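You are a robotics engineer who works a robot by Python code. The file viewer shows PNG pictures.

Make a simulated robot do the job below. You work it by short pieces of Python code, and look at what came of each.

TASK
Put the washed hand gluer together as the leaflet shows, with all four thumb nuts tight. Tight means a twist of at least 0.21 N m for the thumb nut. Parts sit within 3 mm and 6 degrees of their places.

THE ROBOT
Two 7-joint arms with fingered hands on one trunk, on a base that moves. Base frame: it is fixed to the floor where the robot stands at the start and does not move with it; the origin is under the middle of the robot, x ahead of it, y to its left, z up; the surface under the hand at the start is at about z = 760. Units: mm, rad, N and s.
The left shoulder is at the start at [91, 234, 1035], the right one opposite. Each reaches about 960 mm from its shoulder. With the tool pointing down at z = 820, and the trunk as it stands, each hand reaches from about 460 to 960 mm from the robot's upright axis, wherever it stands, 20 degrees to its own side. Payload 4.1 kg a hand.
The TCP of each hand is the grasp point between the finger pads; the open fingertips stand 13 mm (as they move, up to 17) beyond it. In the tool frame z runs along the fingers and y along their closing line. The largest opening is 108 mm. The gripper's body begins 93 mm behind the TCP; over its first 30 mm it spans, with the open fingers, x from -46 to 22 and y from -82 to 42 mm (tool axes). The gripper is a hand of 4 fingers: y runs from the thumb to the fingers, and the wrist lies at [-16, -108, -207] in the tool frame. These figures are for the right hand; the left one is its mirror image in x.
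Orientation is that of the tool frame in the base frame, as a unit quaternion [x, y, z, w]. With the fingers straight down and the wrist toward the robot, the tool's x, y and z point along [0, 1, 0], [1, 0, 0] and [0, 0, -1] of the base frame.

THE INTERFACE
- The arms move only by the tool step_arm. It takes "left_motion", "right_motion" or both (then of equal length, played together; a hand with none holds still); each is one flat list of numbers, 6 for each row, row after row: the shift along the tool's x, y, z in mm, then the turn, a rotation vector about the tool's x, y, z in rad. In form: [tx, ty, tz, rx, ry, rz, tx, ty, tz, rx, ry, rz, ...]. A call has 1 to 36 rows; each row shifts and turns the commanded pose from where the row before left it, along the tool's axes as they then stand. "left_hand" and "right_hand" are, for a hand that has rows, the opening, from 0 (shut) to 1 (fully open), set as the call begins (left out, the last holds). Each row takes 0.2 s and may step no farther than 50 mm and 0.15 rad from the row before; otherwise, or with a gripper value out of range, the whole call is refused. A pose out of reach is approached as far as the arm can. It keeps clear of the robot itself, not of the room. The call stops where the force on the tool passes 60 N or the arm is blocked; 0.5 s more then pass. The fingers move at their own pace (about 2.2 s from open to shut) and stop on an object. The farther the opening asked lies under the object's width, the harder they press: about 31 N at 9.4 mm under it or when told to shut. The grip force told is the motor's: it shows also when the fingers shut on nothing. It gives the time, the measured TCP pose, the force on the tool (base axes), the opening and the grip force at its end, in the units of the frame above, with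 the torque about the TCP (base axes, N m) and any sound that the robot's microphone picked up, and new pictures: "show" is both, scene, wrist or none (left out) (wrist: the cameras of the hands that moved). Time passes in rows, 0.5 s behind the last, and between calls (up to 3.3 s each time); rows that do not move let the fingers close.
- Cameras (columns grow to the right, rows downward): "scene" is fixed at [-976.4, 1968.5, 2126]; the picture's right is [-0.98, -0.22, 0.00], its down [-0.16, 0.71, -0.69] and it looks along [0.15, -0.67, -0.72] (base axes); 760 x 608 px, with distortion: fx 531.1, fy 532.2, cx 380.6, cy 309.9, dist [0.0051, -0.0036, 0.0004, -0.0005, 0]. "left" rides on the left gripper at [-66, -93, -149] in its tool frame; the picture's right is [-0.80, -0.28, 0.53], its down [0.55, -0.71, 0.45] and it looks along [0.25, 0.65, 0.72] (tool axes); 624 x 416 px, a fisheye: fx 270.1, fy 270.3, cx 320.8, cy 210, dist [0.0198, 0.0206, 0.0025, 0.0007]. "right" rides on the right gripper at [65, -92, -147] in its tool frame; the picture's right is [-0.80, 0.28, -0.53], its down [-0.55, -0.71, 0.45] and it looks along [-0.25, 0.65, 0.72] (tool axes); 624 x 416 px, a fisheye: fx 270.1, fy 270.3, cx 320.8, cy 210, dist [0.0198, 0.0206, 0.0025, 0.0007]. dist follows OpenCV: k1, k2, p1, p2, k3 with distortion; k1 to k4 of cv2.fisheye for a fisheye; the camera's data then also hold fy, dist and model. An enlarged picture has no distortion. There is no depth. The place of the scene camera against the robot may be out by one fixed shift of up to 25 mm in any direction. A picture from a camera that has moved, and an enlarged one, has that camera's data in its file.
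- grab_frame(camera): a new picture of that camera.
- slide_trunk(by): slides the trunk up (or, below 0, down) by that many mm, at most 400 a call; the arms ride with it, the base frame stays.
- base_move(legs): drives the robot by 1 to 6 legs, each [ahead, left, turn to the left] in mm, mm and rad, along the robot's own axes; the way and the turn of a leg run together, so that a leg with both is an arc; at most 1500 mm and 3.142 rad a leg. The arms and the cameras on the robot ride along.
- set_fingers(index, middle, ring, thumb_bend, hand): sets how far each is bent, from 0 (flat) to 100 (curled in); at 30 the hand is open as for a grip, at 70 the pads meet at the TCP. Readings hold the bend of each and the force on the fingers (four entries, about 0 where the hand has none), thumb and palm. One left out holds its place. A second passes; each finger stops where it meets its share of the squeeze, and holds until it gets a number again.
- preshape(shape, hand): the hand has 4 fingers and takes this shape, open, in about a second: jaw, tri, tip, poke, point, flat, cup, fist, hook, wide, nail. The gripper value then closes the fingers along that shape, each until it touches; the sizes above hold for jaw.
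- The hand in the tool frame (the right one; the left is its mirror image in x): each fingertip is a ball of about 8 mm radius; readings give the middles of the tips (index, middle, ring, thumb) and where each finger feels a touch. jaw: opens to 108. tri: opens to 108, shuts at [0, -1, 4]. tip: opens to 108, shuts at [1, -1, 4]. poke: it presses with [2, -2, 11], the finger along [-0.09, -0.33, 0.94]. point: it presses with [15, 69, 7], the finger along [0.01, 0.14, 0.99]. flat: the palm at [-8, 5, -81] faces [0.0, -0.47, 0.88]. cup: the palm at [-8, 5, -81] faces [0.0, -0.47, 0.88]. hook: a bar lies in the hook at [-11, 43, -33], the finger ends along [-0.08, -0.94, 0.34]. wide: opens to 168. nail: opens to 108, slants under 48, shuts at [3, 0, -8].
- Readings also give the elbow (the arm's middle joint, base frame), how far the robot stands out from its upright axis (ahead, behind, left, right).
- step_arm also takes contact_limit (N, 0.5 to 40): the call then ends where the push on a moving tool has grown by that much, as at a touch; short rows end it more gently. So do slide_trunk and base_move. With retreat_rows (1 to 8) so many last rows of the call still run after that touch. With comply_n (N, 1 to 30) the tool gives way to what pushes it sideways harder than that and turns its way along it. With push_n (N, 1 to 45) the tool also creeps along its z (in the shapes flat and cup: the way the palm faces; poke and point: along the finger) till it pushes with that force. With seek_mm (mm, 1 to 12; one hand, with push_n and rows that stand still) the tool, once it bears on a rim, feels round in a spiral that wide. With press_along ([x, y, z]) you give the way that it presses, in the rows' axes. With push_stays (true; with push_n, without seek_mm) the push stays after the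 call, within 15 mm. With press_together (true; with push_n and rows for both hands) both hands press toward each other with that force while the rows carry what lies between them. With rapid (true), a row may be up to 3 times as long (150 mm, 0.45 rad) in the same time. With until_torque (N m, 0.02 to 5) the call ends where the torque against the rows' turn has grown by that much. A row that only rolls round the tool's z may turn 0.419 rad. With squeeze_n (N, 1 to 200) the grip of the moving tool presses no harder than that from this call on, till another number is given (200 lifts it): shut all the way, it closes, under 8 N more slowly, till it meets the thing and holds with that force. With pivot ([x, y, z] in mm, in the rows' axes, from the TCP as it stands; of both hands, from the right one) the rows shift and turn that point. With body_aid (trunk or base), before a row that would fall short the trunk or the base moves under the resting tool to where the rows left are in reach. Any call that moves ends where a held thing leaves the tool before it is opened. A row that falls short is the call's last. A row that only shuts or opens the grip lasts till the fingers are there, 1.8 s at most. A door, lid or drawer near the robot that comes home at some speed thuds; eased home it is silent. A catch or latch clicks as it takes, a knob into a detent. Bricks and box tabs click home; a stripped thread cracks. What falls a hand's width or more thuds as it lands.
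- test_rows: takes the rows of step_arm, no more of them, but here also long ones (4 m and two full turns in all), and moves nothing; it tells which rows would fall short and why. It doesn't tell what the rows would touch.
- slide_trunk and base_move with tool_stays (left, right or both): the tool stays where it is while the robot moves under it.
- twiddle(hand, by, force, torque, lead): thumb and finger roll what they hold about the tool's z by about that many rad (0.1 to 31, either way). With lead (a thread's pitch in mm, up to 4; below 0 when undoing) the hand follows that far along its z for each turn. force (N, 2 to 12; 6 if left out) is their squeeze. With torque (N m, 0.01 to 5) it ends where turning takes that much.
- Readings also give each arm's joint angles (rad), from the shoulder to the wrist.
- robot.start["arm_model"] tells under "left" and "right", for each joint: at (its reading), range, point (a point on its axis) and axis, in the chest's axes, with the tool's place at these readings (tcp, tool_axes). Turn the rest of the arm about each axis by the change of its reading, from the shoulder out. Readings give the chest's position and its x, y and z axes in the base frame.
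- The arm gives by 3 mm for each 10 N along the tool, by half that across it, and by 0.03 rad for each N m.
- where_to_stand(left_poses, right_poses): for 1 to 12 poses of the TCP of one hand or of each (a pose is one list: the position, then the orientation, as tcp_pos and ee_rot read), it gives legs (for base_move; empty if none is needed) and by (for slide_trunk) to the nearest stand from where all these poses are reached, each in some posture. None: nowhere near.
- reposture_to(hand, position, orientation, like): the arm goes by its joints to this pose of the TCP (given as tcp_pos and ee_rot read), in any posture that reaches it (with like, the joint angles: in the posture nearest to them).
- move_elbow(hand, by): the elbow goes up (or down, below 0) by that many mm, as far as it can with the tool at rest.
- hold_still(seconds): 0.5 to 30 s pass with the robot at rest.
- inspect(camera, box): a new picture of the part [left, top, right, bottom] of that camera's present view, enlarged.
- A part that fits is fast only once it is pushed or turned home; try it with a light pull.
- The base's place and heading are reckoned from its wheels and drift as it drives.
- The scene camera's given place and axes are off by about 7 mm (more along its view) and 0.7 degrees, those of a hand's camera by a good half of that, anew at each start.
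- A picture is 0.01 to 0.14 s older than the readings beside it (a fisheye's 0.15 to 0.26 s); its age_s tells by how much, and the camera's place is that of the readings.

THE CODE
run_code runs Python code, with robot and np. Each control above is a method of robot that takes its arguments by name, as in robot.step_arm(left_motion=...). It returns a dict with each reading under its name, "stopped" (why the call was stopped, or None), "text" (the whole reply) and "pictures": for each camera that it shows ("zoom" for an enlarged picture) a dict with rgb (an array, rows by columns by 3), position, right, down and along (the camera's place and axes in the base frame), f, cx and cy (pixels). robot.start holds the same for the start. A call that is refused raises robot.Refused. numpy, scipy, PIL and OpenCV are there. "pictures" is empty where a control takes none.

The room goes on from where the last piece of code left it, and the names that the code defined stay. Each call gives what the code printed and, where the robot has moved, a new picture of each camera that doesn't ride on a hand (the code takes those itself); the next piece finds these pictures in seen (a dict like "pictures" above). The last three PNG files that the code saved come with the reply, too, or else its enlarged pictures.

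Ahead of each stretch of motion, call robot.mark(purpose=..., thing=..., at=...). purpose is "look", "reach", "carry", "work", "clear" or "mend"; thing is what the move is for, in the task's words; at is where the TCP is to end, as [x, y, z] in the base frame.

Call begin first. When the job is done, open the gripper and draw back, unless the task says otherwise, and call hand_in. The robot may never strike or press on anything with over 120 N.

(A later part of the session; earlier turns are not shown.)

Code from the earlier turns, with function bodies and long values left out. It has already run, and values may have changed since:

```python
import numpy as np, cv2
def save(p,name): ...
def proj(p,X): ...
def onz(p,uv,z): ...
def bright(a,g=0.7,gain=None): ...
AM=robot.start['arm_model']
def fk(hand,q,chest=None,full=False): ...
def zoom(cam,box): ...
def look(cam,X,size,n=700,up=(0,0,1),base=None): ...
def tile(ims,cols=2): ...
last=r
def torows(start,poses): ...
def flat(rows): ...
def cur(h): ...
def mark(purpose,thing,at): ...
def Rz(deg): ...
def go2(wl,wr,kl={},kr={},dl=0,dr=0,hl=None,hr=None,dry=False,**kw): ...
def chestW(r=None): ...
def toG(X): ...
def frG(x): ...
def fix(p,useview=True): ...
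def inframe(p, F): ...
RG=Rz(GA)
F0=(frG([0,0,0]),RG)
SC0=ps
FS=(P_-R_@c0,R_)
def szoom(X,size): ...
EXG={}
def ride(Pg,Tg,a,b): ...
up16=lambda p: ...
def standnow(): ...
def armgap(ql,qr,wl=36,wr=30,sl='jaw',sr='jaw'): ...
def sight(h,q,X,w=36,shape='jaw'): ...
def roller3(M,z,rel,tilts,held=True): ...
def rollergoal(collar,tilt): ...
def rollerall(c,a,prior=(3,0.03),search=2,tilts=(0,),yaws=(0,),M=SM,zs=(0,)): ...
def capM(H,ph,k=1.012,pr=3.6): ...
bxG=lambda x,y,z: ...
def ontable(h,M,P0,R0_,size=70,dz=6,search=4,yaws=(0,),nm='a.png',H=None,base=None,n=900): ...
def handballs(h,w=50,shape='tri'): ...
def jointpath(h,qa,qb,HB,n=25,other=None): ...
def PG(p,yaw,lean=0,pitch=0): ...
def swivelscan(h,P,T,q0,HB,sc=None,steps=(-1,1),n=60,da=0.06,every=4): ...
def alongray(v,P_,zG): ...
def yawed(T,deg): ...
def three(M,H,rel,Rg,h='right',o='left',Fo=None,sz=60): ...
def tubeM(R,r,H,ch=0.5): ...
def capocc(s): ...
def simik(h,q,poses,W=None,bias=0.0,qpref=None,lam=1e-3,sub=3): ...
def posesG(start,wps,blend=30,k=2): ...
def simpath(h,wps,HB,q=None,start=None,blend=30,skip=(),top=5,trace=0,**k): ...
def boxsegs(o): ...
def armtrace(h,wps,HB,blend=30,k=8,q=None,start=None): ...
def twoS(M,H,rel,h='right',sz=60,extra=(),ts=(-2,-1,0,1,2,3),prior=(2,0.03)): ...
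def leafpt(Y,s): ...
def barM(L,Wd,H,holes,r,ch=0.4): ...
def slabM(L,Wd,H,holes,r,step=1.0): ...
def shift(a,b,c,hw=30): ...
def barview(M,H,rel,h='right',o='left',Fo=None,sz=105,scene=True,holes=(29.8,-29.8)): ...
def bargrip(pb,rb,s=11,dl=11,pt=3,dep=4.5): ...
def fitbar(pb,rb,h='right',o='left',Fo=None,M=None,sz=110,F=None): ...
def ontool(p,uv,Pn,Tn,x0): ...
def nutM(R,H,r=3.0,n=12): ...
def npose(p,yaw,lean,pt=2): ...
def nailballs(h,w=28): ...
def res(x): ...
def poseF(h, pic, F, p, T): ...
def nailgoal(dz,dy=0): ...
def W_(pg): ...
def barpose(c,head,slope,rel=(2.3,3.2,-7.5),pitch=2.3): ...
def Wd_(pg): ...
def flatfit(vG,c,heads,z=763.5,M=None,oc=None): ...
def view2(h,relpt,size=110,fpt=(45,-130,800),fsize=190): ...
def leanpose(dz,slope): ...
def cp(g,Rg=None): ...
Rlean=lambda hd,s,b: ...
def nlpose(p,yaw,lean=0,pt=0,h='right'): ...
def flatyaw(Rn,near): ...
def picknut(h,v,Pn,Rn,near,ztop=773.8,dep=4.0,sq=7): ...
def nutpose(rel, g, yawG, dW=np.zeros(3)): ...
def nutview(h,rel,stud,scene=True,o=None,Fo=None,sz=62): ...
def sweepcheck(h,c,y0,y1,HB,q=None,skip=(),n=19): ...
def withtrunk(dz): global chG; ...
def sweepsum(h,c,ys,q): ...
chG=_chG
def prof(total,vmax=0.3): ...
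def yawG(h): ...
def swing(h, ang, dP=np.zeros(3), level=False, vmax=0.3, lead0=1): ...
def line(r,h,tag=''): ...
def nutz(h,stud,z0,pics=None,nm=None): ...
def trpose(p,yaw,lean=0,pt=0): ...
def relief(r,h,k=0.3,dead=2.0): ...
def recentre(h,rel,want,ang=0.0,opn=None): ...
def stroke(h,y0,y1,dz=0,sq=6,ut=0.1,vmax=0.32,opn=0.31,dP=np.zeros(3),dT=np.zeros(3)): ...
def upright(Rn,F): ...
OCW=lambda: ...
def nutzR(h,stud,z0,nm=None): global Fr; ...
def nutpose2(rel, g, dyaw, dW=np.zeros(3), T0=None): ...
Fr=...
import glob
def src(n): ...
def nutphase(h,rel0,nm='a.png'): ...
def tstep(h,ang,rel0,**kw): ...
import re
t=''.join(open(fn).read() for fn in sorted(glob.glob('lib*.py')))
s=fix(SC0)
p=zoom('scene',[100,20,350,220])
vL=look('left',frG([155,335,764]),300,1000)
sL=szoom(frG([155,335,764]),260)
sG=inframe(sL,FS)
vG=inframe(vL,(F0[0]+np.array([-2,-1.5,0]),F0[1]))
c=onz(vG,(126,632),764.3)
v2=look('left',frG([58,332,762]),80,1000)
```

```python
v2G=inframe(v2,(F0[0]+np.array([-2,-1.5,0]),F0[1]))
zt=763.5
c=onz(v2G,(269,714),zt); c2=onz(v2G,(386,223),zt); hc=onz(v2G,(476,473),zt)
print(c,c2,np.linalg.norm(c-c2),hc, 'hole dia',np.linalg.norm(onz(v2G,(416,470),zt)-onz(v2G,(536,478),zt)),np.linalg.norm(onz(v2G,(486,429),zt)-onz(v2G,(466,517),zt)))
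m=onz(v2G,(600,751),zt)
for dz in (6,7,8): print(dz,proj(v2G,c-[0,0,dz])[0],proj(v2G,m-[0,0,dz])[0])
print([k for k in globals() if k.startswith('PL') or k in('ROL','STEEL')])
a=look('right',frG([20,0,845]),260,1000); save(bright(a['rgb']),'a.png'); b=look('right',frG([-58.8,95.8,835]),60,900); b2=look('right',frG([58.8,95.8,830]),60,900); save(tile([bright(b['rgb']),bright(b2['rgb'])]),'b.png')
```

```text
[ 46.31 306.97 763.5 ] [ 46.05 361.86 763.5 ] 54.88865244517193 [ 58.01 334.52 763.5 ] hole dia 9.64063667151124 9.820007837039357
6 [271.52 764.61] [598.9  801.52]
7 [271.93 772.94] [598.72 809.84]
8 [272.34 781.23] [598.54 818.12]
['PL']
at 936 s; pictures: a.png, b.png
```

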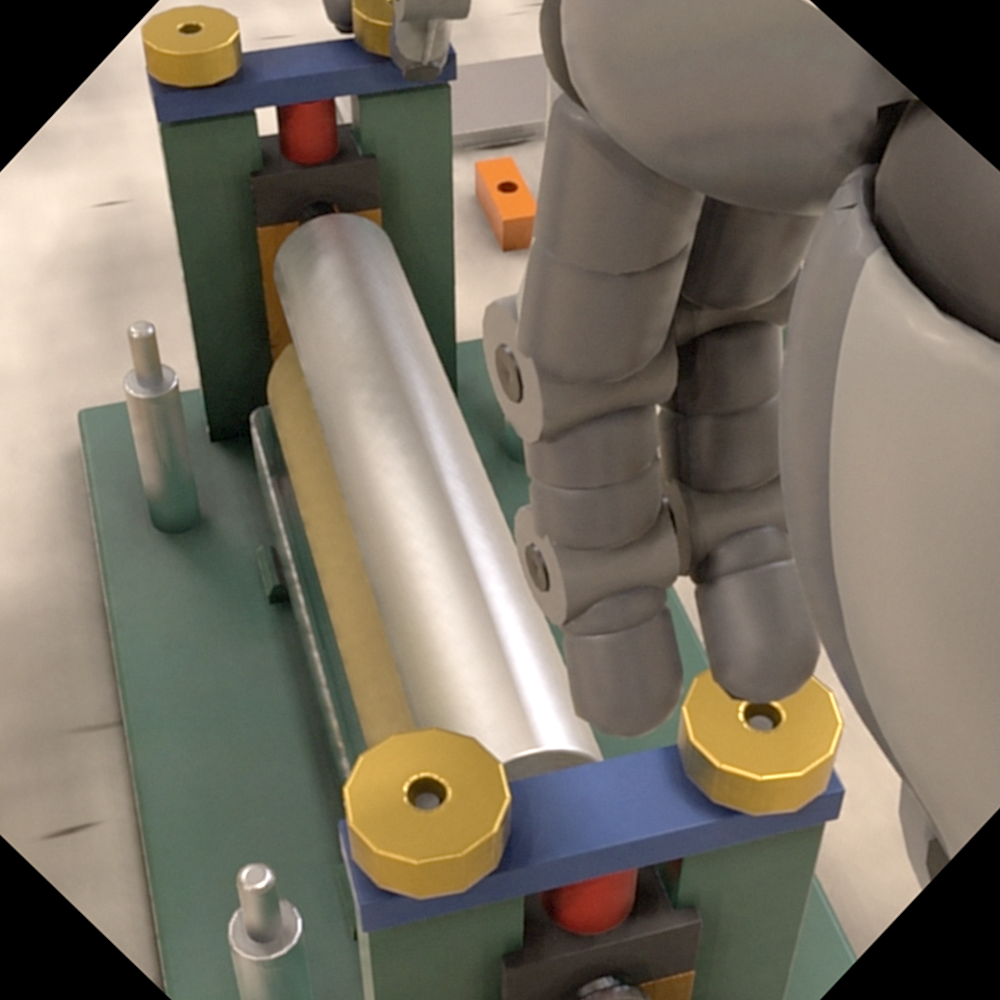

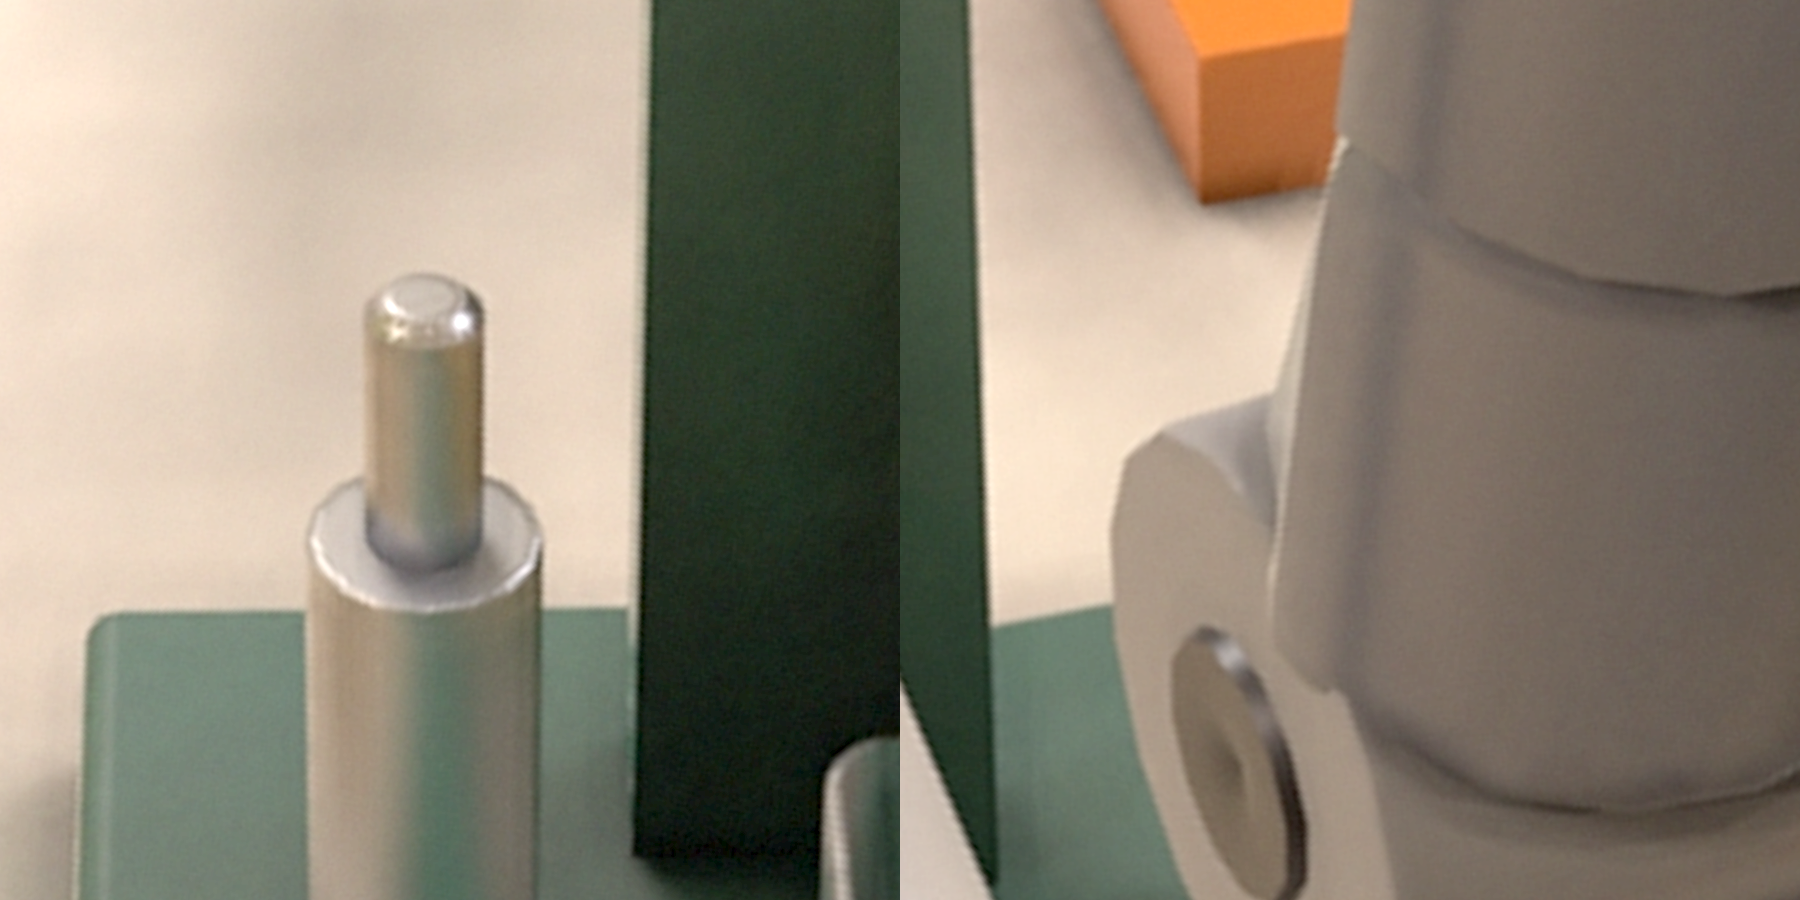

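```python
EXG['nLF']=(np.array([-29.8,134.8,911.]),np.eye(3),np.array([13,13,7.]))
if '_chestW0' not in globals(): _chestW0=chestW
HYP=[None]
def chestW(r=None):
    if HYP[0] is None: return _chestW0(r)
    X,Y,hd,dz=HYP[0]; return frG(np.r_[np.array([X,Y])+Rz(hd)[:2,0]*4,1015.5+dz]),RG@Rz(hd)
import sys
print(chG.__globals__ is globals())
def rideW(h,S):
    a=HYP[0]; HYP[0]=None; s0=standnow(); HYP[0]=a; P,T=cur(h); p,t=ride(toG(P),RG.T@T,s0,np.array(S,float)); return frG(p+[0,0,S[3]-s0[3]]),RG@t
def trial(S):
    HYP[0]=S; print('== stand',S)
    s=rideW('right',S); q=np.array(last['right_joint angles']); HB=handballs('right',70,'jaw')
    w=[PG([-120,-380,950],180),PG([18,-460,800],-90),PG([18,-460,770],-90)]; q=simpath('right',w,HB,q,s,skip=('plateR','table'),top=2)
    w2=[PG([-40,-400,770],-135),PG([-118,-330,770],180)]; q=simpath('right',w2,HB,q,w[-1],skip=('plateR','table'),top=2)
    w3=[PG([-125,-330,810],180),PG([-175,-330,800],180,0,-45),PG([-175,-330,761],180,0,-90),PG([-141,-330,761],180,0,-90)]; q=simpath('right',w3,handballs('right',40,'jaw'),q,w2[-1],skip=('plateR',),top=2)
    print('  elbow',np.round(fk('right',q,chG(),True)[2][3]))
    w4=[PG([-141,-330,880],180,0,-95),PG([-100,0,880],180,0,-97),PG([-80,0,833],180,0,-97)]; q=simpath('right',w4,handballs('right',6,'jaw'),q,w3[-1],skip=('plateR',),top=2)
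    print('  elbow',np.round(fk('right',q,chG(),True)[2][3]))
    HYP[0]=None; return q,w4[-1]
for S in ((-600,0,0,0),(-650,0,0,0),(-650,0,0,100),(-600,0,0,150)): trial(S)
```

```text
True
== stand (-600, 0, 0, 0)
clear [(136.9, 'orangeR', 36, [18, -460, 770]), (160.3, 'nRF', 20, [-195, -279, 989])] margin 0.01 err 0.0 [ 1.67  1.21 -1.95  1.48 -1.77  1.47 -0.97]
clear [(114.7, 'knob', 50, [-118, -330, 770]), (122.4, 'nRF', 50, [-118, -330, 770])] margin 0.25 err 0.0 [ 1.56  1.2  -1.88  1.58 -0.98  1.63  0.5 ]
clear [(-23.8, 'table', 20, [-173, -330, 770]), (114.7, 'knob', 50, [-118, -330, 770])] margin 0.00 err 122.3 [ 0.46  1.53 -0.89  2.51 -2.86  1.2   1.56]
  elbow [-436. -613. 1003.]
clear [(-26.4, 'table', 10, [-141, -330, 767]), (0.3, 'pin-1-1', 21, [-116, -132, 880])] margin 0.00 err 102.2 [ 1.52  0.41 -1.48  2.23 -2.63  1.95  2.02]
  elbow [-124. -248. 1024.]
== stand (-650, 0, 0, 0)
clear [(136.9, 'orangeR', 36, [18, -460, 770]), (169.2, 'nRB', 52, [18, -460, 770])] margin 0.00 err 2.2 [ 1.68  1.09 -2.    1.26 -1.7   1.42 -1.07]
clear [(114.7, 'knob', 50, [-118, -330, 770]), (122.4, 'nRF', 50, [-118, -330, 770])] margin 0.23 err 0.0 [ 1.57  1.1  -1.91  1.38 -0.95  1.68  0.4 ]
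clear [(-0.0, 'table', 30, [-118, -330, 770]), (114.7, 'knob', 50, [-118, -330, 770])] margin 0.00 err 53.7 [ 0.81  1.5  -1.21  2.51 -2.86  1.15  1.62]
  elbow [-436. -599. 1025.]
clear [(-4.5, 'table', 10, [-141, -330, 773]), (18.3, 'base', 26, [-80, 0, 833])] margin 0.00 err 50.2 [ 1.22  0.47 -1.2   2.17 -2.86  1.92  1.59]
  elbow [-195. -304.  927.]
== stand (-650, 0, 0, 100)
clear [(136.9, 'orangeR', 36, [18, -460, 770]), (169.2, 'nRB', 52, [18, -460, 770])] margin 0.18 err 0.0 [ 1.54  0.98 -2.06  1.17 -1.7   1.27 -1.  ]
clear [(114.7, 'knob', 50, [-118, -330, 770]), (122.4, 'nRF', 50, [-118, -330, 770])] margin 0.37 err 0.0 [ 1.42  1.01 -1.92  1.29 -0.99  1.55  0.36]
clear [(-0.0, 'table', 30, [-118, -330, 770]), (114.7, 'knob', 50, [-118, -330, 770])] margin 0.00 err 87.2 [-0.12  0.96 -0.28  2.29 -2.86  1.    0.85]
  elbow [-589. -548.  889.]
clear [(1.2, 'table', 0, [-141, -330, 773]), (18.4, 'base', 26, [-80, 0, 833])] margin 0.00 err 66.4 [ 1.34  0.41 -1.6   2.03 -2.86  1.75  1.96]
  elbow [-184. -268. 1053.]
== stand (-600, 0, 0, 150)
clear [(136.9, 'orangeR', 36, [18, -460, 770]), (169.2, 'nRB', 52, [18, -460, 770])] margin 0.33 err 0.0 [ 1.49  1.   -2.11  1.32 -1.77  1.2  -0.83]
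clear [(114.7, 'knob', 50, [-118, -330, 770]), (122.4, 'nRF', 50, [-118, -330, 770])] margin 0.45 err 0.0 [ 1.35  1.04 -1.96  1.42 -1.04  1.41  0.42]
clear [(-2.4, 'table', 0, [-141, -330, 761]), (114.7, 'knob', 50, [-118, -330, 770])] margin 0.00 err 124.9 [-0.42  0.57 -0.03  2.23 -2.86  0.83  0.33]
  elbow [-660. -439.  864.]
clear [(-2.5, 'table', 10, [-141, -330, 767]), (66.2, 'pin-1-1', 0, [-121, -170, 880])] margin 0.00 err 153.8 [-0.81 -0.4  -0.35  2.13 -2.86  0.61 -0.83]
  elbow [-730.  -58.  888.]
at 936 s; pictures: none, as the robot has not moved
```

```python
def allik(h,pose,n=40,seed=0):
    rg=np.array(AM[h]['range']); rs=np.random.RandomState(seed); P,T=toG(pose[0]),RG.T@pose[1]; out=[]; ch=chG(); mid=rg.mean(1)
    for k in range(n):
        q=rg[:,0]+(rg[:,1]-rg[:,0])*rs.rand(7); q=simik(h,q,[(P,T)]*12,lam=2e-2)[-1]; q=simik(h,q,[(P,T)]*3)[-1]
        p,t,pts,axs=fk(h,q,ch,True)
        if np.linalg.norm(p-P)<1 and np.linalg.norm(t-T)<0.01: out.append((np.minimum(q-rg[:,0],rg[:,1]-q).min(),q,pts[3]))
    return sorted(out,key=lambda t:-t[0])
HYP[0]=(-650,0,0,0)
for nm,ps in (('pinch',PG([-141,-330,761],180,0,-90)),('place',PG([-80,0,833],180,0,-97)),('pinch flipped',PG([-141,-330,761],0,0,90))):
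    print(nm)
    for m,q,e in allik('right',ps)[:9]: print('  %.2f'%m,np.round(q,2),np.round(e))
HYP[0]=None
p,t,pts,axs=fk('right',np.array(last['right_joint angles']),chG(),True)
for i in range(7): print(i,np.round(t.T@(pts[i]-p)),np.round(t.T@axs[i],2))
```

```text
pinch
  0.08 [-0.12  0.76  0.09  2.43 -2.65  1.3   0.49] [-591. -504.  739.]
  0.07 [-0.08  0.95 -0.03  2.44 -2.67  1.24  0.71] [-573. -550.  791.]
  0.07 [-0.1   0.13  0.43  2.44 -2.68  1.49 -0.19] [-590. -303.  638.]
  0.07 [-0.05  1.03 -0.09  2.44 -2.68  1.22  0.81] [-562. -567.  817.]
  0.06 [-0.04 -0.09  0.58  2.45 -2.72  1.56 -0.44] [-567. -222.  633.]
  0.05 [ 0.11  1.27 -0.35  2.46 -2.74  1.17  1.11] [-522. -600.  896.]
  0.04 [ 1.79 -0.2   2.48  2.47 -0.34 -1.67  1.03] [-215.  -58. 1043.]
  0.04 [ 1.76 -0.25  2.43  2.47 -0.32 -1.68  1.1 ] [-223.  -44. 1026.]
  0.03 [ 1.72 -0.32  2.36  2.48 -0.3  -1.69  1.18] [-233.  -29. 1006.]
place
  0.44 [ 2.04  0.29 -1.97  2.07 -2.36  1.44  2.48] [-213. -150. 1191.]
  0.24 [ 0.47  0.01 -0.94  2.1  -0.54 -1.77 -2.27] [-390. -204.  680.]
  0.22 [ 0.27 -0.19 -0.48  2.3   2.62  1.62  0.26] [-457. -148.  662.]
  0.21 [ 0.51  0.06 -0.97  2.11 -0.5  -1.8  -2.21] [-376. -217.  687.]
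  0.08 [ 0.16 -0.32 -0.43  2.3   2.57  1.51  0.12] [-498. -103.  665.]
  0.08 [ 1.22  0.47 -1.6   2.26  0.15 -1.93 -1.21] [-200. -308.  914.]
  0.07 [ 1.31  0.48 -1.28  2.16 -2.8   1.89  1.69] [-187. -298.  958.]
  0.04 [ 0.16 -0.36 -0.72  2.04 -0.79 -1.46 -2.71] [-506.  -82.  673.]
  0.02 [ 2.69 -0.38 -2.44  2.03 -2.25  0.74 -2.97] [-423.   91. 1215.]
pinch flipped
  0.45 [-0.03  1.01 -0.74  1.8  -1.86 -1.27  2.55] [-566. -553.  795.]
  0.37 [ 0.34  1.17 -1.31  1.8  -1.63 -1.63  2.48] [-475. -574.  858.]
  0.27 [-0.27 -0.13  0.19  1.9  -0.47  0.65  0.51] [-646. -193.  640.]
  0.21 [-0.26 -0.19  0.52  2.15  2.25 -0.67 -1.99] [-648. -180.  642.]
  0.18 [-0.22 -0.23  0.31  1.87 -0.65  0.73  0.67] [-627. -162.  643.]
  0.15 [-0.2  -0.26  0.36  1.86 -0.71  0.76  0.71] [-620. -152.  644.]
  0.13 [-0.22 -0.27  0.59  2.16  2.14 -0.75 -1.9 ] [-631. -152.  645.]
  0.12 [ 0.66  1.18 -1.78  1.8  -1.47 -1.89  2.49] [-406. -564.  896.]
  0.08 [ 0.72  1.2  -1.84  2.21  1.56  1.93 -1.05] [-398. -566.  913.]
0 [327. 118. -28.] [ 0.01 -0.95 -0.3 ]
1 [309.  53. -59.] [-0.49 -0.27  0.83]
2 [302. -55. -97.] [-0.06 -0.94 -0.34]
3 [ 255. -304. -190.] [ 0.1   0.33 -0.94]
4 [ 149. -273. -191.] [-0.85  0.52  0.09]
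5 [ -16. -108. -207.] [ 0.39  0.73 -0.55]
6 [ -16.  -75. -163.] [0.  0.6 0.8]
at 936 s; pictures: none, as the robot has not moved
```

```python
aG=inframe(a,Fr); im=np.asarray(bright(a['rgb'])).copy()
for rr,col in ((16,(255,0,255)),(18,(0,255,255))):
    o=aG['position']; d=np.array([o[0],0,o[2]-855.4]); D=np.linalg.norm(d); u=d/D; w=np.array([u[2],0,-u[0]]); c=rr/D
    for sgn in (1,-1):
        pts=np.array([[0,y,855.4]+rr*(u*c+sgn*w*np.sqrt(1-c*c)) for y in np.arange(-100,101,8)])
        for uv in proj(aG,pts): cv2.circle(im,tuple(np.round(uv).astype(int).tolist()),1,col,-1)
save(cv2.resize(im[170:820,230:680],None,fx=2,fy=2,interpolation=cv2.INTER_CUBIC),'a.png'); print(aG['position'])
```

```text
[ -64.81 -297.37 1143.75]
at 936 s; pictures: a.png
```

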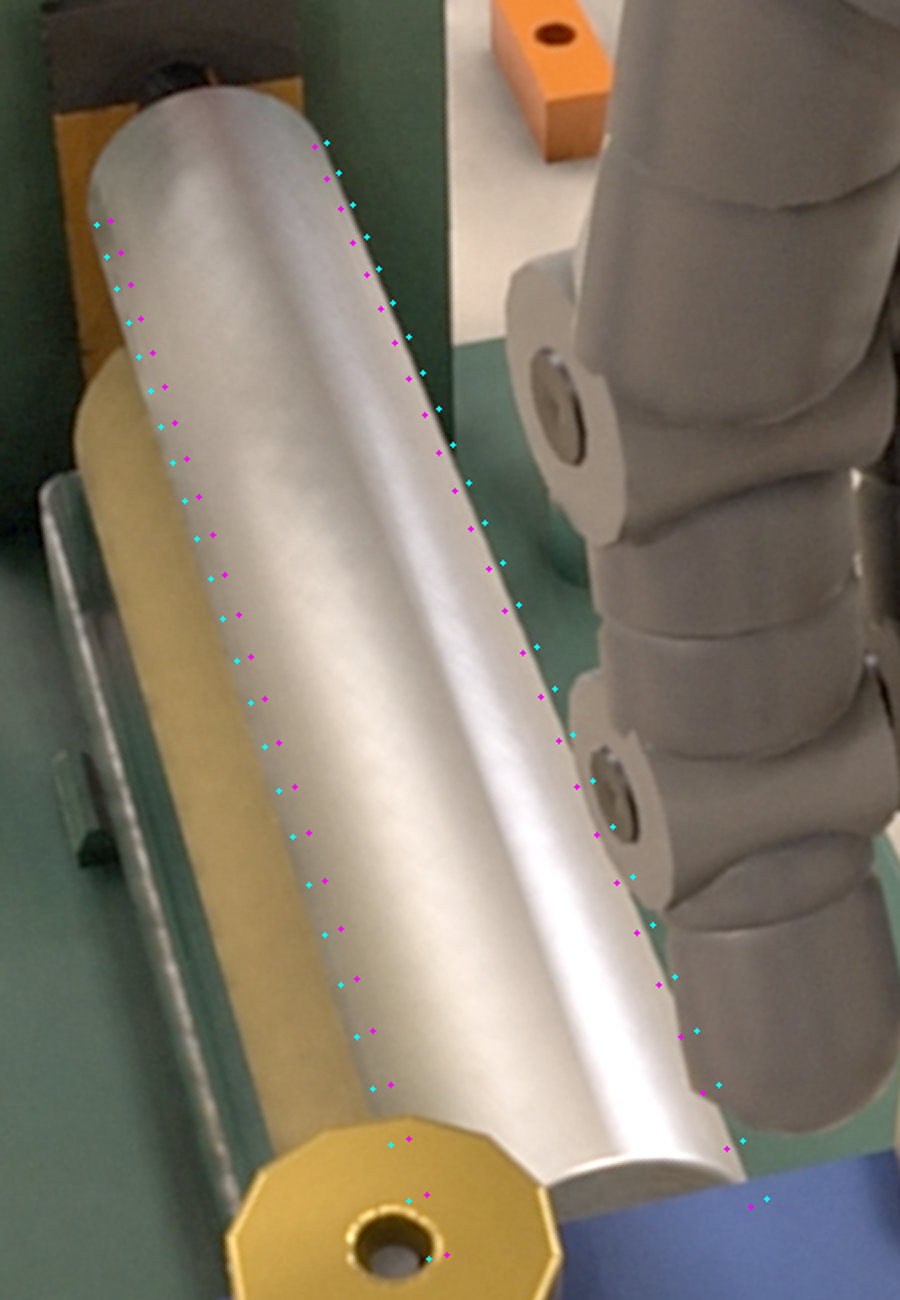

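```python
def test_from(h,S,wG,pre=()):
    # wG: G poses wanted from the stand S, tested from the present stand by shifting them
    s0=standnow(); out=list(pre)
    for P_,T_ in wG:
        p,t=ride(toG(P_),RG.T@T_,np.array(S,float),s0); out.append((frG(p-[0,0,S[3]-s0[3]]),RG@t))
    rows=torows(cur(h),out); r_=robot.test_rows(**{h+'_motion':flat(rows)}); return r_['text']
def wB(Y=-380,yw=180):
    return [PG([-125,Y,810],yw),PG([-175,Y,800],yw,0,-45),PG([-175,Y,761],yw,0,-90),PG([-141,Y,761],yw,0,-90),PG([-141,Y,880],yw,0,-95),PG([-130,Y/2,880],yw,0,-97),PG([-100,0,880],yw,0,-97),PG([-80,0,833],yw,0,-97)]
pre=[PG([-100,-380,950],180),PG([18,-460,800],-90),PG([-40,-400,770],-135),PG([-118,-380,770],180)]
for S in ((-620,60,0,120),(-620,60,0,0),(-700,0,0,0),(-700,0,0,120),(-760,-100,0,60)):
    print(S,test_from('right',S,wB(),pre)[:330].replace('\n',' | '))
    HYP[0]=S
    for nm,ps in (('pinch',wB()[3]),('place',wB()[-1])):
        print('  ',nm,[('%.2f'%m,np.round(q,1).tolist()) for m,q,e in allik('right',ps,30) if q[5]>0 and q[4]<0][:2])
    HYP[0]=None
```

```text
(-620, 60, 0, 120) right hand would fall short: row 1, 2, 10, 11, 12 (row 1: joint 3, 6 at its end (1 is at the shoulder); short by 14.0 mm and 0.087 rad; another posture of the arm reaches the last pose; with body_aid the robot looks for a place from which the rows are in reach) | right fingertips at the last pose, as now bent (base frame): [[558.0
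   pinch [('0.46', [-0.3, 0.1, 0.6, 2.1, -2.4, 1.1, -0.6]), ('0.46', [-0.3, 0.1, 0.6, 2.1, -2.4, 1.1, -0.6])]
   place [('0.17', [1.7, 0.3, -2.1, 2.1, -2.7, 1.7, 2.5]), ('0.00', [2.2, -0.3, -2.5, 2.0, -2.4, 1.2, -3.0])]
(-620, 60, 0, 0) right hand would fall short: row 1, 2, 7, 10, 11, 12 (row 1: joint 3, 6 at its end (1 is at the shoulder); short by 14.0 mm and 0.087 rad; another posture of the arm reaches the last pose; with body_aid the robot looks for a place from which the rows are in reach) | right fingertips at the last pose, as now bent (base frame): [[55
   pinch [('0.23', [-0.3, 0.6, 0.5, 2.3, -2.3, 1.2, -0.0]), ('0.23', [-0.4, 1.1, 0.3, 2.3, -2.4, 0.9, 0.5])]
   place [('0.24', [2.1, 0.3, -2.1, 2.3, -2.4, 1.5, 2.6]), ('0.00', [2.5, -0.2, -2.4, 2.2, -2.4, 1.0, -3.0])]
(-700, 0, 0, 0) right hand would fall short: row 1, 2, 11, 12 (row 1: joint 3, 6 at its end (1 is at the shoulder); short by 14.0 mm and 0.087 rad; the last pose is in reach with the trunk moved by 50.0 mm; with body_aid the robot looks for a place from which the rows are in reach) | right fingertips at the last pose, as now bent (base frame): [[
   pinch [('0.28', [-0.1, 0.6, 0.3, 2.2, -2.6, 1.3, 0.1]), ('0.28', [-0.0, 1.0, -0.0, 2.2, -2.5, 1.1, 0.6])]
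   place [('0.28', [1.6, 0.5, -1.6, 2.0, -2.6, 1.6, 2.0]), ('0.00', [2.5, -0.2, -2.5, 1.9, -2.3, 0.8, 3.0])]
(-700, 0, 0, 120) right hand would fall short: row 1, 2, 10, 11, 12 (row 1: joint 3, 6 at its end (1 is at the shoulder); short by 14.0 mm and 0.087 rad; another posture of the arm reaches the last pose; with body_aid the robot looks for a place from which the rows are in reach) | right fingertips at the last pose, as now bent (base frame): [[630.0
   pinch [('0.24', [-0.1, -0.1, 0.6, 2.0, -2.6, 1.2, -0.6]), ('0.16', [-0.2, 0.8, -0.0, 2.0, -2.7, 0.9, 0.4])]
   place [('0.32', [1.9, 0.1, -2.2, 1.8, -2.5, 1.3, 2.7])]
(-760, -100, 0, 60) right hand would fall short: row 1, 2, 11, 12 (row 1: joint 3, 6 at its end (1 is at the shoulder); short by 14.0 mm and 0.087 rad; another posture of the arm reaches the last pose; with body_aid the robot looks for a place from which the rows are in reach) | right fingertips at the last pose, as now bent (base frame): [[678.0, 17
   pinch [('0.01', [0.2, 0.8, -0.3, 2.1, -2.8, 1.2, 0.7])]
   place [('0.37', [1.7, 0.2, -1.8, 1.5, -2.5, 1.3, 2.1]), ('0.24', [1.6, 0.2, -1.6, 1.5, -2.6, 1.4, 1.9])]
at 936 s; pictures: scene
```

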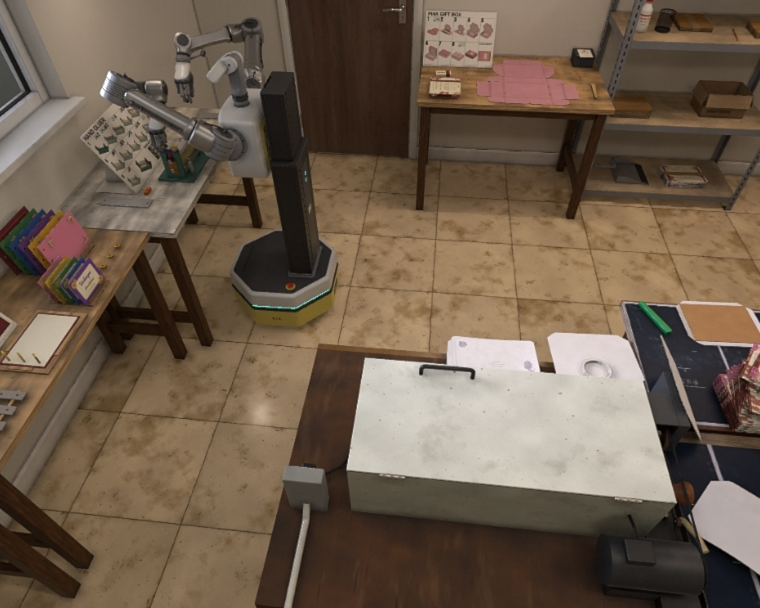

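```python
def short(t):
    m=re.match(r'(.*?)(\n|$)',t,re.S); s=m.group(1); return s.replace('right hand would fall short: ','').replace('left hand would fall short: ','').replace('(1 is at the shoulder)','')[:120]
def wB2(Y,az,sg):
    yw=(180 if sg<0 else 0)+az
    return [PG([-125,Y,810],yw),PG([-175,Y,800],yw,0,45*sg),PG([-175,Y,761],yw,0,90*sg),PG([-141,Y,761],yw,0,90*sg),PG([-141,Y,880],yw,0,95*sg),PG([-130,Y/2,880],yw,0,97*sg),PG([-100,0,880],yw,0,97*sg),PG([-80,0,833],yw,0,97*sg)]
for sg in (-1,1):
  for Y,az,S in ((-220,0,(-680,200,0,0)),(-220,20,(-680,150,0,0)),(-220,30,(-650,100,0,0)),(-220,20,(-680,150,0,100)),(-220,20,(-680,150,0,-100)),(-220,0,(-680,100,0,-150)),(-300,0,(-680,50,0,-150))):
    pre=[PG([-20,-330,950],170),PG([18,-460,800],-90),PG([-40,-350,770],-90+45*sg),PG([-118,Y,770],180 if sg<0 else 0)]
    print(sg,Y,az,S,short(test_from('right',S,wB2(Y,az,sg),pre)))
```

```text
-1 -220 0 (-680, 200, 0, 0) every row is in reach
-1 -220 20 (-680, 150, 0, 0) every row is in reach
-1 -220 30 (-650, 100, 0, 0) every row is in reach
-1 -220 20 (-680, 150, 0, 100) every row is in reach
-1 -220 20 (-680, 150, 0, -100) every row is in reach
-1 -220 0 (-680, 100, 0, -150) row 7, 11, 12 (row 7: joint 4 at its end ; short by 7.0 mm and 0.14 rad; the last pose is in reach with the trunk moved 
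-1 -300 0 (-680, 50, 0, -150) row 7, 11, 12 (row 7: joint 4 at its end ; short by 4.0 mm and 0.087 rad; the last pose is in reach with the trunk moved
1 -220 0 (-680, 200, 0, 0) row 4, 5, 6, 11, 12 (row 4: joint 3, 4 at its end ; short by 151.0 mm and 0.785 rad; another posture of the arm reaches 
1 -220 20 (-680, 150, 0, 0) row 4, 5, 6 (row 4: joint 3, 4 at its end ; short by 151.0 mm and 0.785 rad; another posture of the arm reaches the last
1 -220 30 (-650, 100, 0, 0) row 4, 5 (row 4: joint 3, 4 at its end ; short by 151.0 mm and 0.785 rad; another posture of the arm reaches the last po
1 -220 20 (-680, 150, 0, 100) row 4, 5 (row 4: joint 3, 4 at its end ; short by 151.0 mm and 0.785 rad; another posture of the arm reaches the last po
1 -220 20 (-680, 150, 0, -100) row 4, 5 (row 4: joint 3, 4 at its end ; short by 151.0 mm and 0.785 rad; another posture of the arm reaches the last po
1 -220 0 (-680, 100, 0, -150) row 4, 5, 6, 7, 8, 9, 10, 11, 12 (row 4: joint 3, 4 at its end ; short by 151.0 mm and 0.785 rad; another posture of the
1 -300 0 (-680, 50, 0, -150) row 4, 5, 6, 7, 8, 9, 10, 11, 12 (row 4: joint 3, 4 at its end ; short by 92.0 mm and 0.785 rad; another posture of the
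at 936 s; pictures: scene
```

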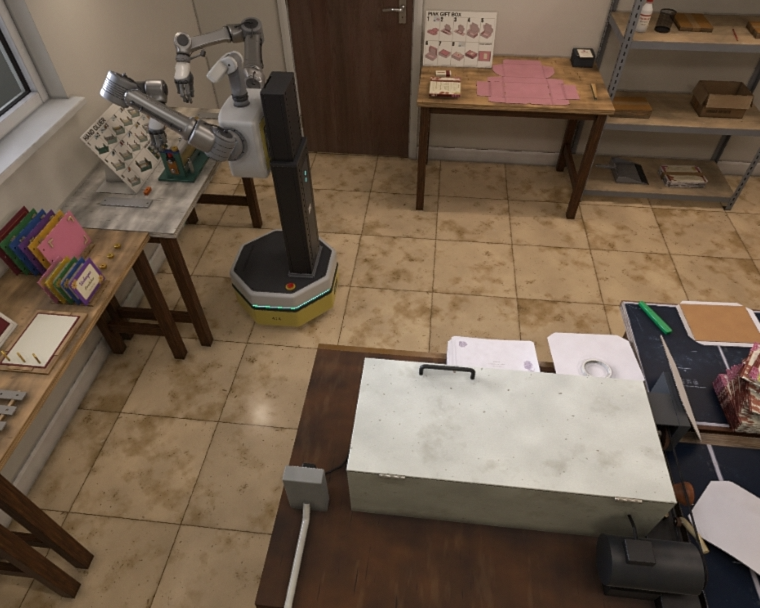

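```python
pre=[PG([40,-400,900],92),PG([70,-460,770],90),PG([20,-350,770],135),PG([-119,-302,770],180)]
for Y,az,S in ((-352,0,(-640,200,0,0)),(-352,0,(-660,180,0,0)),(-352,0,(-640,160,0,0)),(-352,0,(-640,200,0,60)),(-352,0,(-640,130,-8,0)),(-352,0,(-620,220,-10,0))):
    print(Y,az,S,short(test_from('right',S,wB2(Y,az,-1),pre)))
    print('    L',short(test_from('left',S,[PG([-68,334,850],90),PG([-68,334,770],90),PG([-20,250,950],60),PG([80,0,950],0,0,-8),PG([80,0,840],0,0,-8)],[PG([30,135,980],97)])))
vR=look('right',frG([18,-460,764]),300,1000); save(vR['rgb'],'a.png')
sR=szoom(frG([18,-460,764]),330); save(sR['rgb'],'b.png')
```

```text
-352 0 (-640, 200, 0, 0) row 8, 10, 11, 12 (row 8: joint 3, 5 at its end ; short by 35.0 mm and 0.0 rad; another posture of the arm reaches the l
    L every row is in reach
-352 0 (-660, 180, 0, 0) row 8, 10, 11, 12 (row 8: joint 3, 5 at its end ; short by 33.0 mm and 0.035 rad; another posture of the arm reaches the
    L every row is in reach
-352 0 (-640, 160, 0, 0) row 8, 10, 11, 12 (row 8: joint 3, 5 at its end ; short by 33.0 mm and 0.035 rad; another posture of the arm reaches the
    L every row is in reach
-352 0 (-640, 200, 0, 60) row 7, 11, 12 (row 7: joint 5 at its end ; short by 10.0 mm and 0.192 rad; another posture of the arm reaches the last p
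    L every row is in reach
-352 0 (-640, 130, -8, 0) row 10, 11 (row 10: joint 4 at its end ; short by 9.0 mm and 0.0 rad; another posture of the arm reaches the last pose; 
    L every row is in reach
-352 0 (-620, 220, -10, 0) row 11 (row 11: joint 4 at its end ; short by 86.0 mm and 0.0 rad; another posture of the arm reaches the last pose; wit
    L every row is in reach
at 936 s; pictures: scene, a.png, b.png
```

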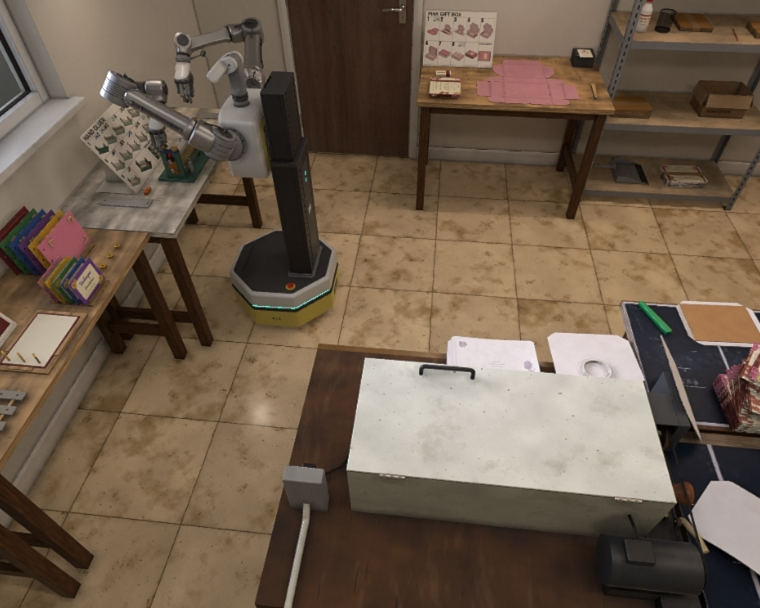

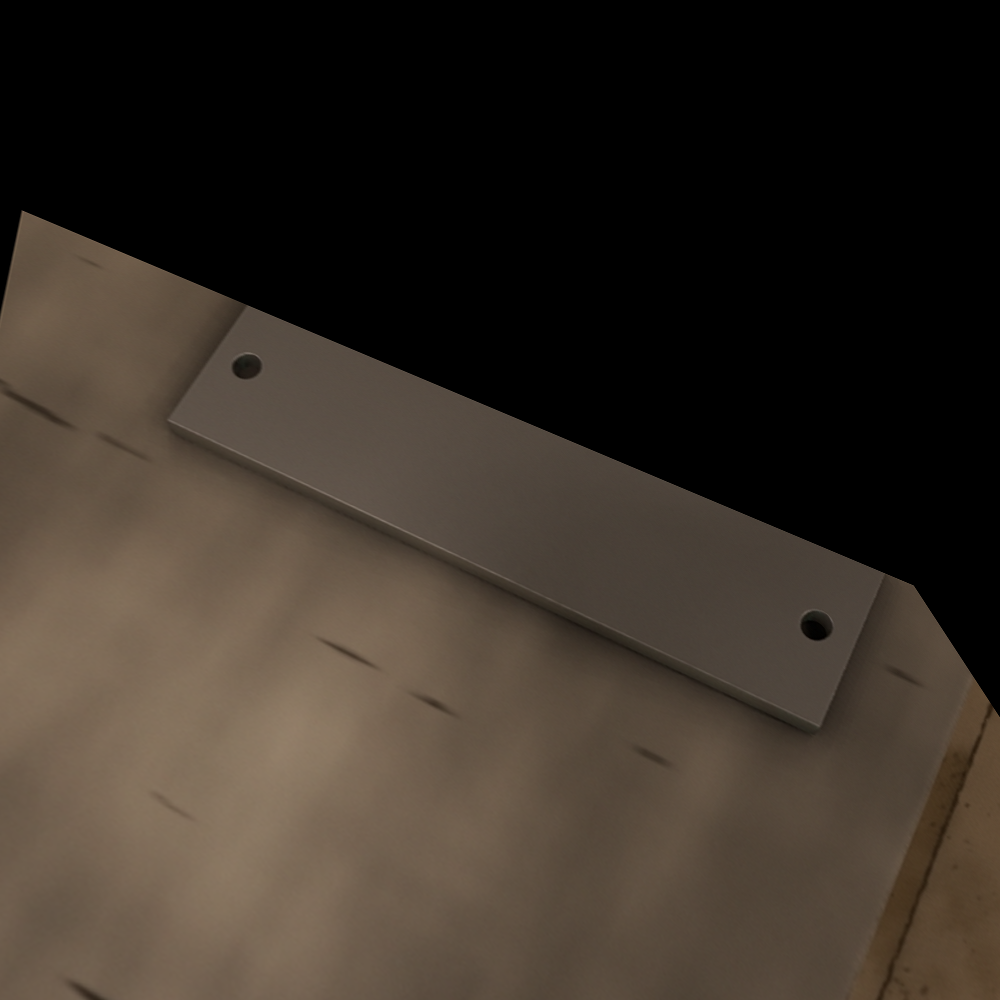

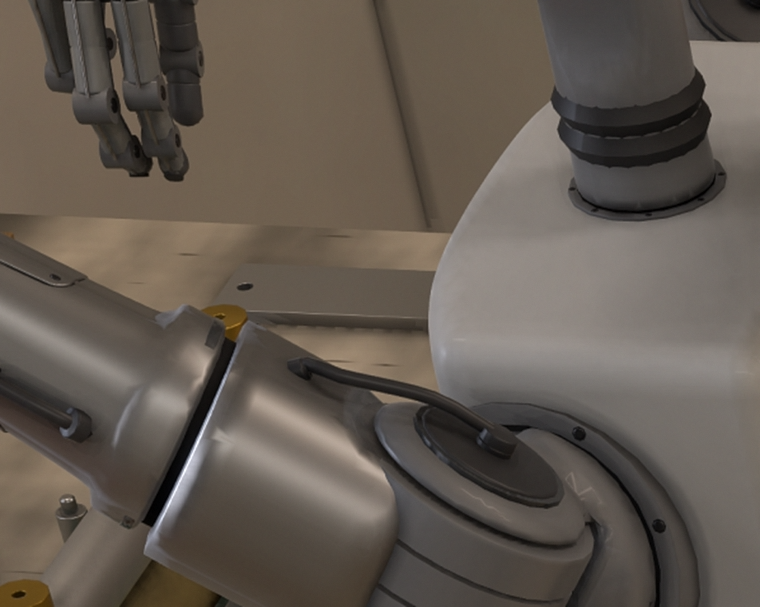

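```python
def wB3(Y):
    return [PG([-190,Y,761],180,0,-90),PG([-141,Y,761],180,0,-90),PG([-141,Y,880],180,0,-95),PG([-130,Y/2,880],180,0,-97),PG([-100,0,880],180,0,-100),PG([-80,0,833],180,0,-100),PG([-130,0,833],180,0,-100)]
for Y in (-352,-270):
    pre=[PG([40,-400,900],92),PG([70,-460,770],90),PG([20,-350,770],135),PG([-119,Y+50,770],180),PG([-119,Y+50,830],180)]
    for Xb in (-700,-760):
        print(Y,Xb,[(Yb,short(test_from('right',(Xb,Yb,0,0),wB3(Y),pre))[:34].replace('every row is in reach','OK')) for Yb in (40,100,160,220)])
```

```text
-352 -700 [(40, 'row 10, 11 (row 10: the arm would '), (100, 'OK'), (160, 'OK'), (220, 'row 6, 7 (row 6: joint 3, 5 at its')]
-352 -760 [(40, 'row 10, 11, 12 (row 10: the arm wo'), (100, 'OK'), (160, 'OK'), (220, 'OK')]
-270 -700 [(40, 'row 10, 11 (row 10: the arm would '), (100, 'OK'), (160, 'OK'), (220, 'row 12 (row 12: joint 5 at its end')]
-270 -760 [(40, 'row 10, 11, 12 (row 10: the arm wo'), (100, 'OK'), (160, 'OK'), (220, 'OK')]
at 936 s; pictures: scene
```

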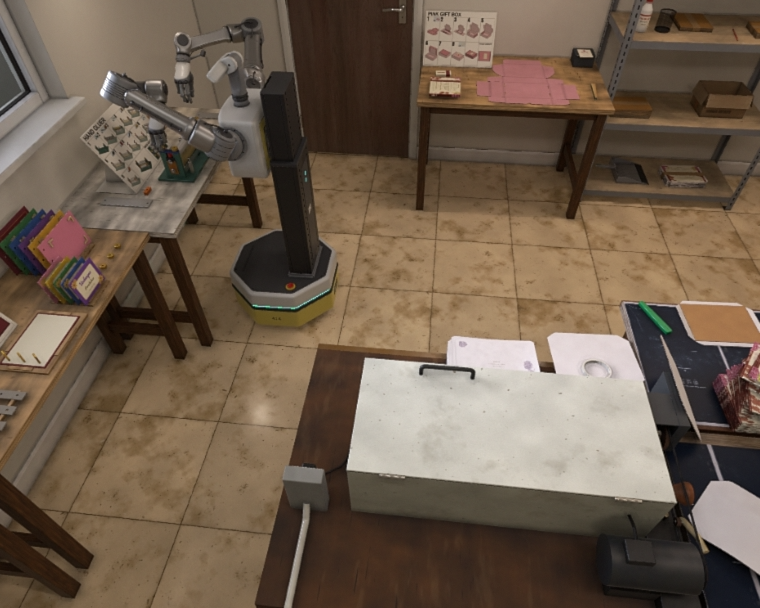

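```python
PM=slabM(215.5,55,8,(-95.8,95.8),4.7)
vG=inframe(vR,Fr); h1=onz(vG,(246,366),764.3); h2=onz(vG,(817,625),764.3); print(h1,h2,np.linalg.norm(h1-h2))
cR=(h1+h2)/2; aR=np.degrees(np.arctan2(*(h1-h2)[1::-1])); print(cR,aR)
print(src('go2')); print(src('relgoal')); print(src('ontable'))
P,T=cur('left'); wl=[(P+[0,0,30],T),PG([0,215,985],-25)]
gp=cR+Rz(aR)@[50,0,0]; wr=[PG([50,-380,930],92),PG([gp[0],gp[1],805],90+aR)]
ql=simpath('left',wl,handballs('left',39,'tri'),skip=('nLB','barL','stud+1+1'),top=3); qr=simpath('right',wr,handballs('right',72,'tri'),top=3); print(armgap(ql,qr))
print(short(robot.test_rows(left_motion=flat(torows(cur('left'),wl)))['text']),short(robot.test_rows(right_motion=flat(torows(cur('right'),wr)))['text']))
```

```text
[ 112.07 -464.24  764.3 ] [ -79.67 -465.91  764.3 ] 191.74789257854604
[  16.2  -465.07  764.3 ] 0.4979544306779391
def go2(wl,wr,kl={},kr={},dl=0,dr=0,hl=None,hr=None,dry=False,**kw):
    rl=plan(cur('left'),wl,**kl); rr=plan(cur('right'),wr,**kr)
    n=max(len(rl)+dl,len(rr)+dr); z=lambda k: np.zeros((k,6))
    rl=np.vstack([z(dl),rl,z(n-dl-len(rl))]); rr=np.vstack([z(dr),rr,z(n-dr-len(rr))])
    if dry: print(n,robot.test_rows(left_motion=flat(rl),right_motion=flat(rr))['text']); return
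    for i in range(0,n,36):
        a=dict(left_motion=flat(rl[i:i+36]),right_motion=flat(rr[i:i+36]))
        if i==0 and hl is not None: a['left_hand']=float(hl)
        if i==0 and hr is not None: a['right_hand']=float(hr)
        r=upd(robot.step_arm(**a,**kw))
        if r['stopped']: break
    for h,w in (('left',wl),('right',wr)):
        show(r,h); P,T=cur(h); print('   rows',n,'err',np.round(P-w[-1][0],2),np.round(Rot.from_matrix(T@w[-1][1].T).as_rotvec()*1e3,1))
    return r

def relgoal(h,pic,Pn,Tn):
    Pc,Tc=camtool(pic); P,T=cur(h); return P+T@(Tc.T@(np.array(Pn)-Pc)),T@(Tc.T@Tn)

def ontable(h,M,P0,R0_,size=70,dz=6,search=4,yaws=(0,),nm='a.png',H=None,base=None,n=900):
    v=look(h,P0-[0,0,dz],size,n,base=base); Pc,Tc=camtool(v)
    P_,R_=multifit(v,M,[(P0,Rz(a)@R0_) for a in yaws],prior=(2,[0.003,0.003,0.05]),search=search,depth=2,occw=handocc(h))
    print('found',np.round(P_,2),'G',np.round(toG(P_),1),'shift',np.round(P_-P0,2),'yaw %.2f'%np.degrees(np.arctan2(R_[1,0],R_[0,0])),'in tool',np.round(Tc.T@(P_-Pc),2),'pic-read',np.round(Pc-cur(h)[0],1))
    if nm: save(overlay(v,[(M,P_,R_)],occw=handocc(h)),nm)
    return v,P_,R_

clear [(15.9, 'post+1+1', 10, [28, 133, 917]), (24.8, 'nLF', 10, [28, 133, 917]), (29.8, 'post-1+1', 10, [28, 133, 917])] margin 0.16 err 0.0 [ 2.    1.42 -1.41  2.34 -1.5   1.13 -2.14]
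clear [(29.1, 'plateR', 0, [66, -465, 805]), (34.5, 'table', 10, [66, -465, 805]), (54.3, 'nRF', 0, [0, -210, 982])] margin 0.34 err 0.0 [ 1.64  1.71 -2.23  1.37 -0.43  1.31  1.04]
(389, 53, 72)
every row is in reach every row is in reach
at 936 s; pictures: scene
```

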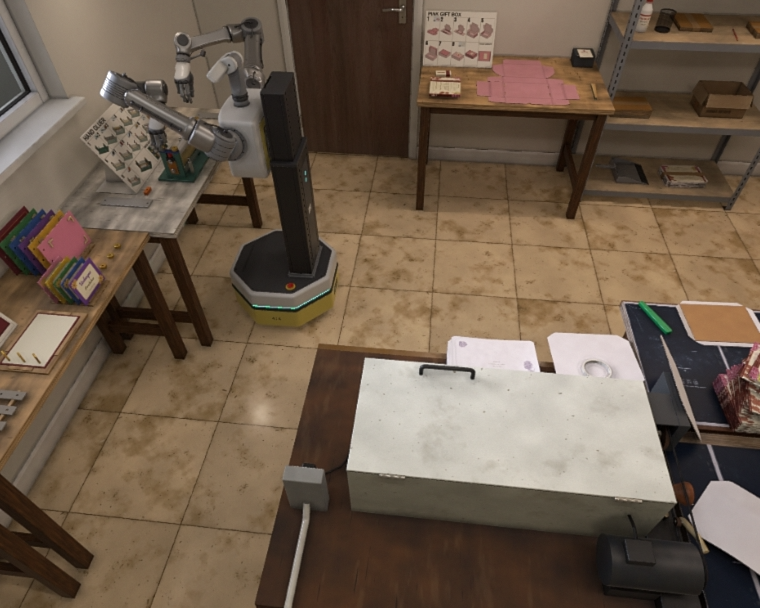

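```python
P,T=cur('left'); wl=[(P+[0,0,36],T),PG([0,215,985],-25)]
mark('reach','grey plate (front)',wr[-1][0])
r=go2(wl,wr,kl=dict(v=22,w=0.145,blend=8),kr=dict(v=30,w=0.1,blend=50),dl=3,dr=0,hl=0.38,hr=0.68)
h='right'
v,Pp,Rp=ontable('right',PM,frG(cR),RG@Rz(aR),size=260,dz=4,search=4,n=1000)
```

```text
t 941.2 left P [397.7 175.9 988.7] yaw -19.24 z-axis [0.008, 0.003, -1.0] w 42.9 grip 0.0 F [0.5, -0.7, 0.2] M [0.01, -0.02, 0.01] | stopped: None
   > left joints allow a turn about the tool's z of: [0.524, -5.76]
   > right joints allow a turn about the tool's z of: [1.396, -4.538]
   rows 21 err [ 1.03 -0.82 -0.83] [ 3.  -7.7 -6.5]
t 941.2 right P [ 533.5 -491.5  808.8] yaw 96.83 z-axis [-0.002, -0.0, -1.0] w 71.8 grip 0.0 F [-0.4, 0.6, -0.4] M [-0.02, 0.03, 0.03] | stopped: None
   > left joints allow a turn about the tool's z of: [0.524, -5.76]
   > right joints allow a turn about the tool's z of: [1.396, -4.538]
   rows 21 err [-1.61  0.5  -0.73] [-0.1  2.   3.5]
best inliers 374/590
found [ 486.63 -499.27  768.1 ] G [  17.2 -466.7  763.6] shift [ 1.2  -1.53 -0.73] yaw 6.56 in tool [49.6  -1.53 41.13] pic-read [ 2.2 -0.4  0.5]
at 941 s; pictures: scene, a.png
```

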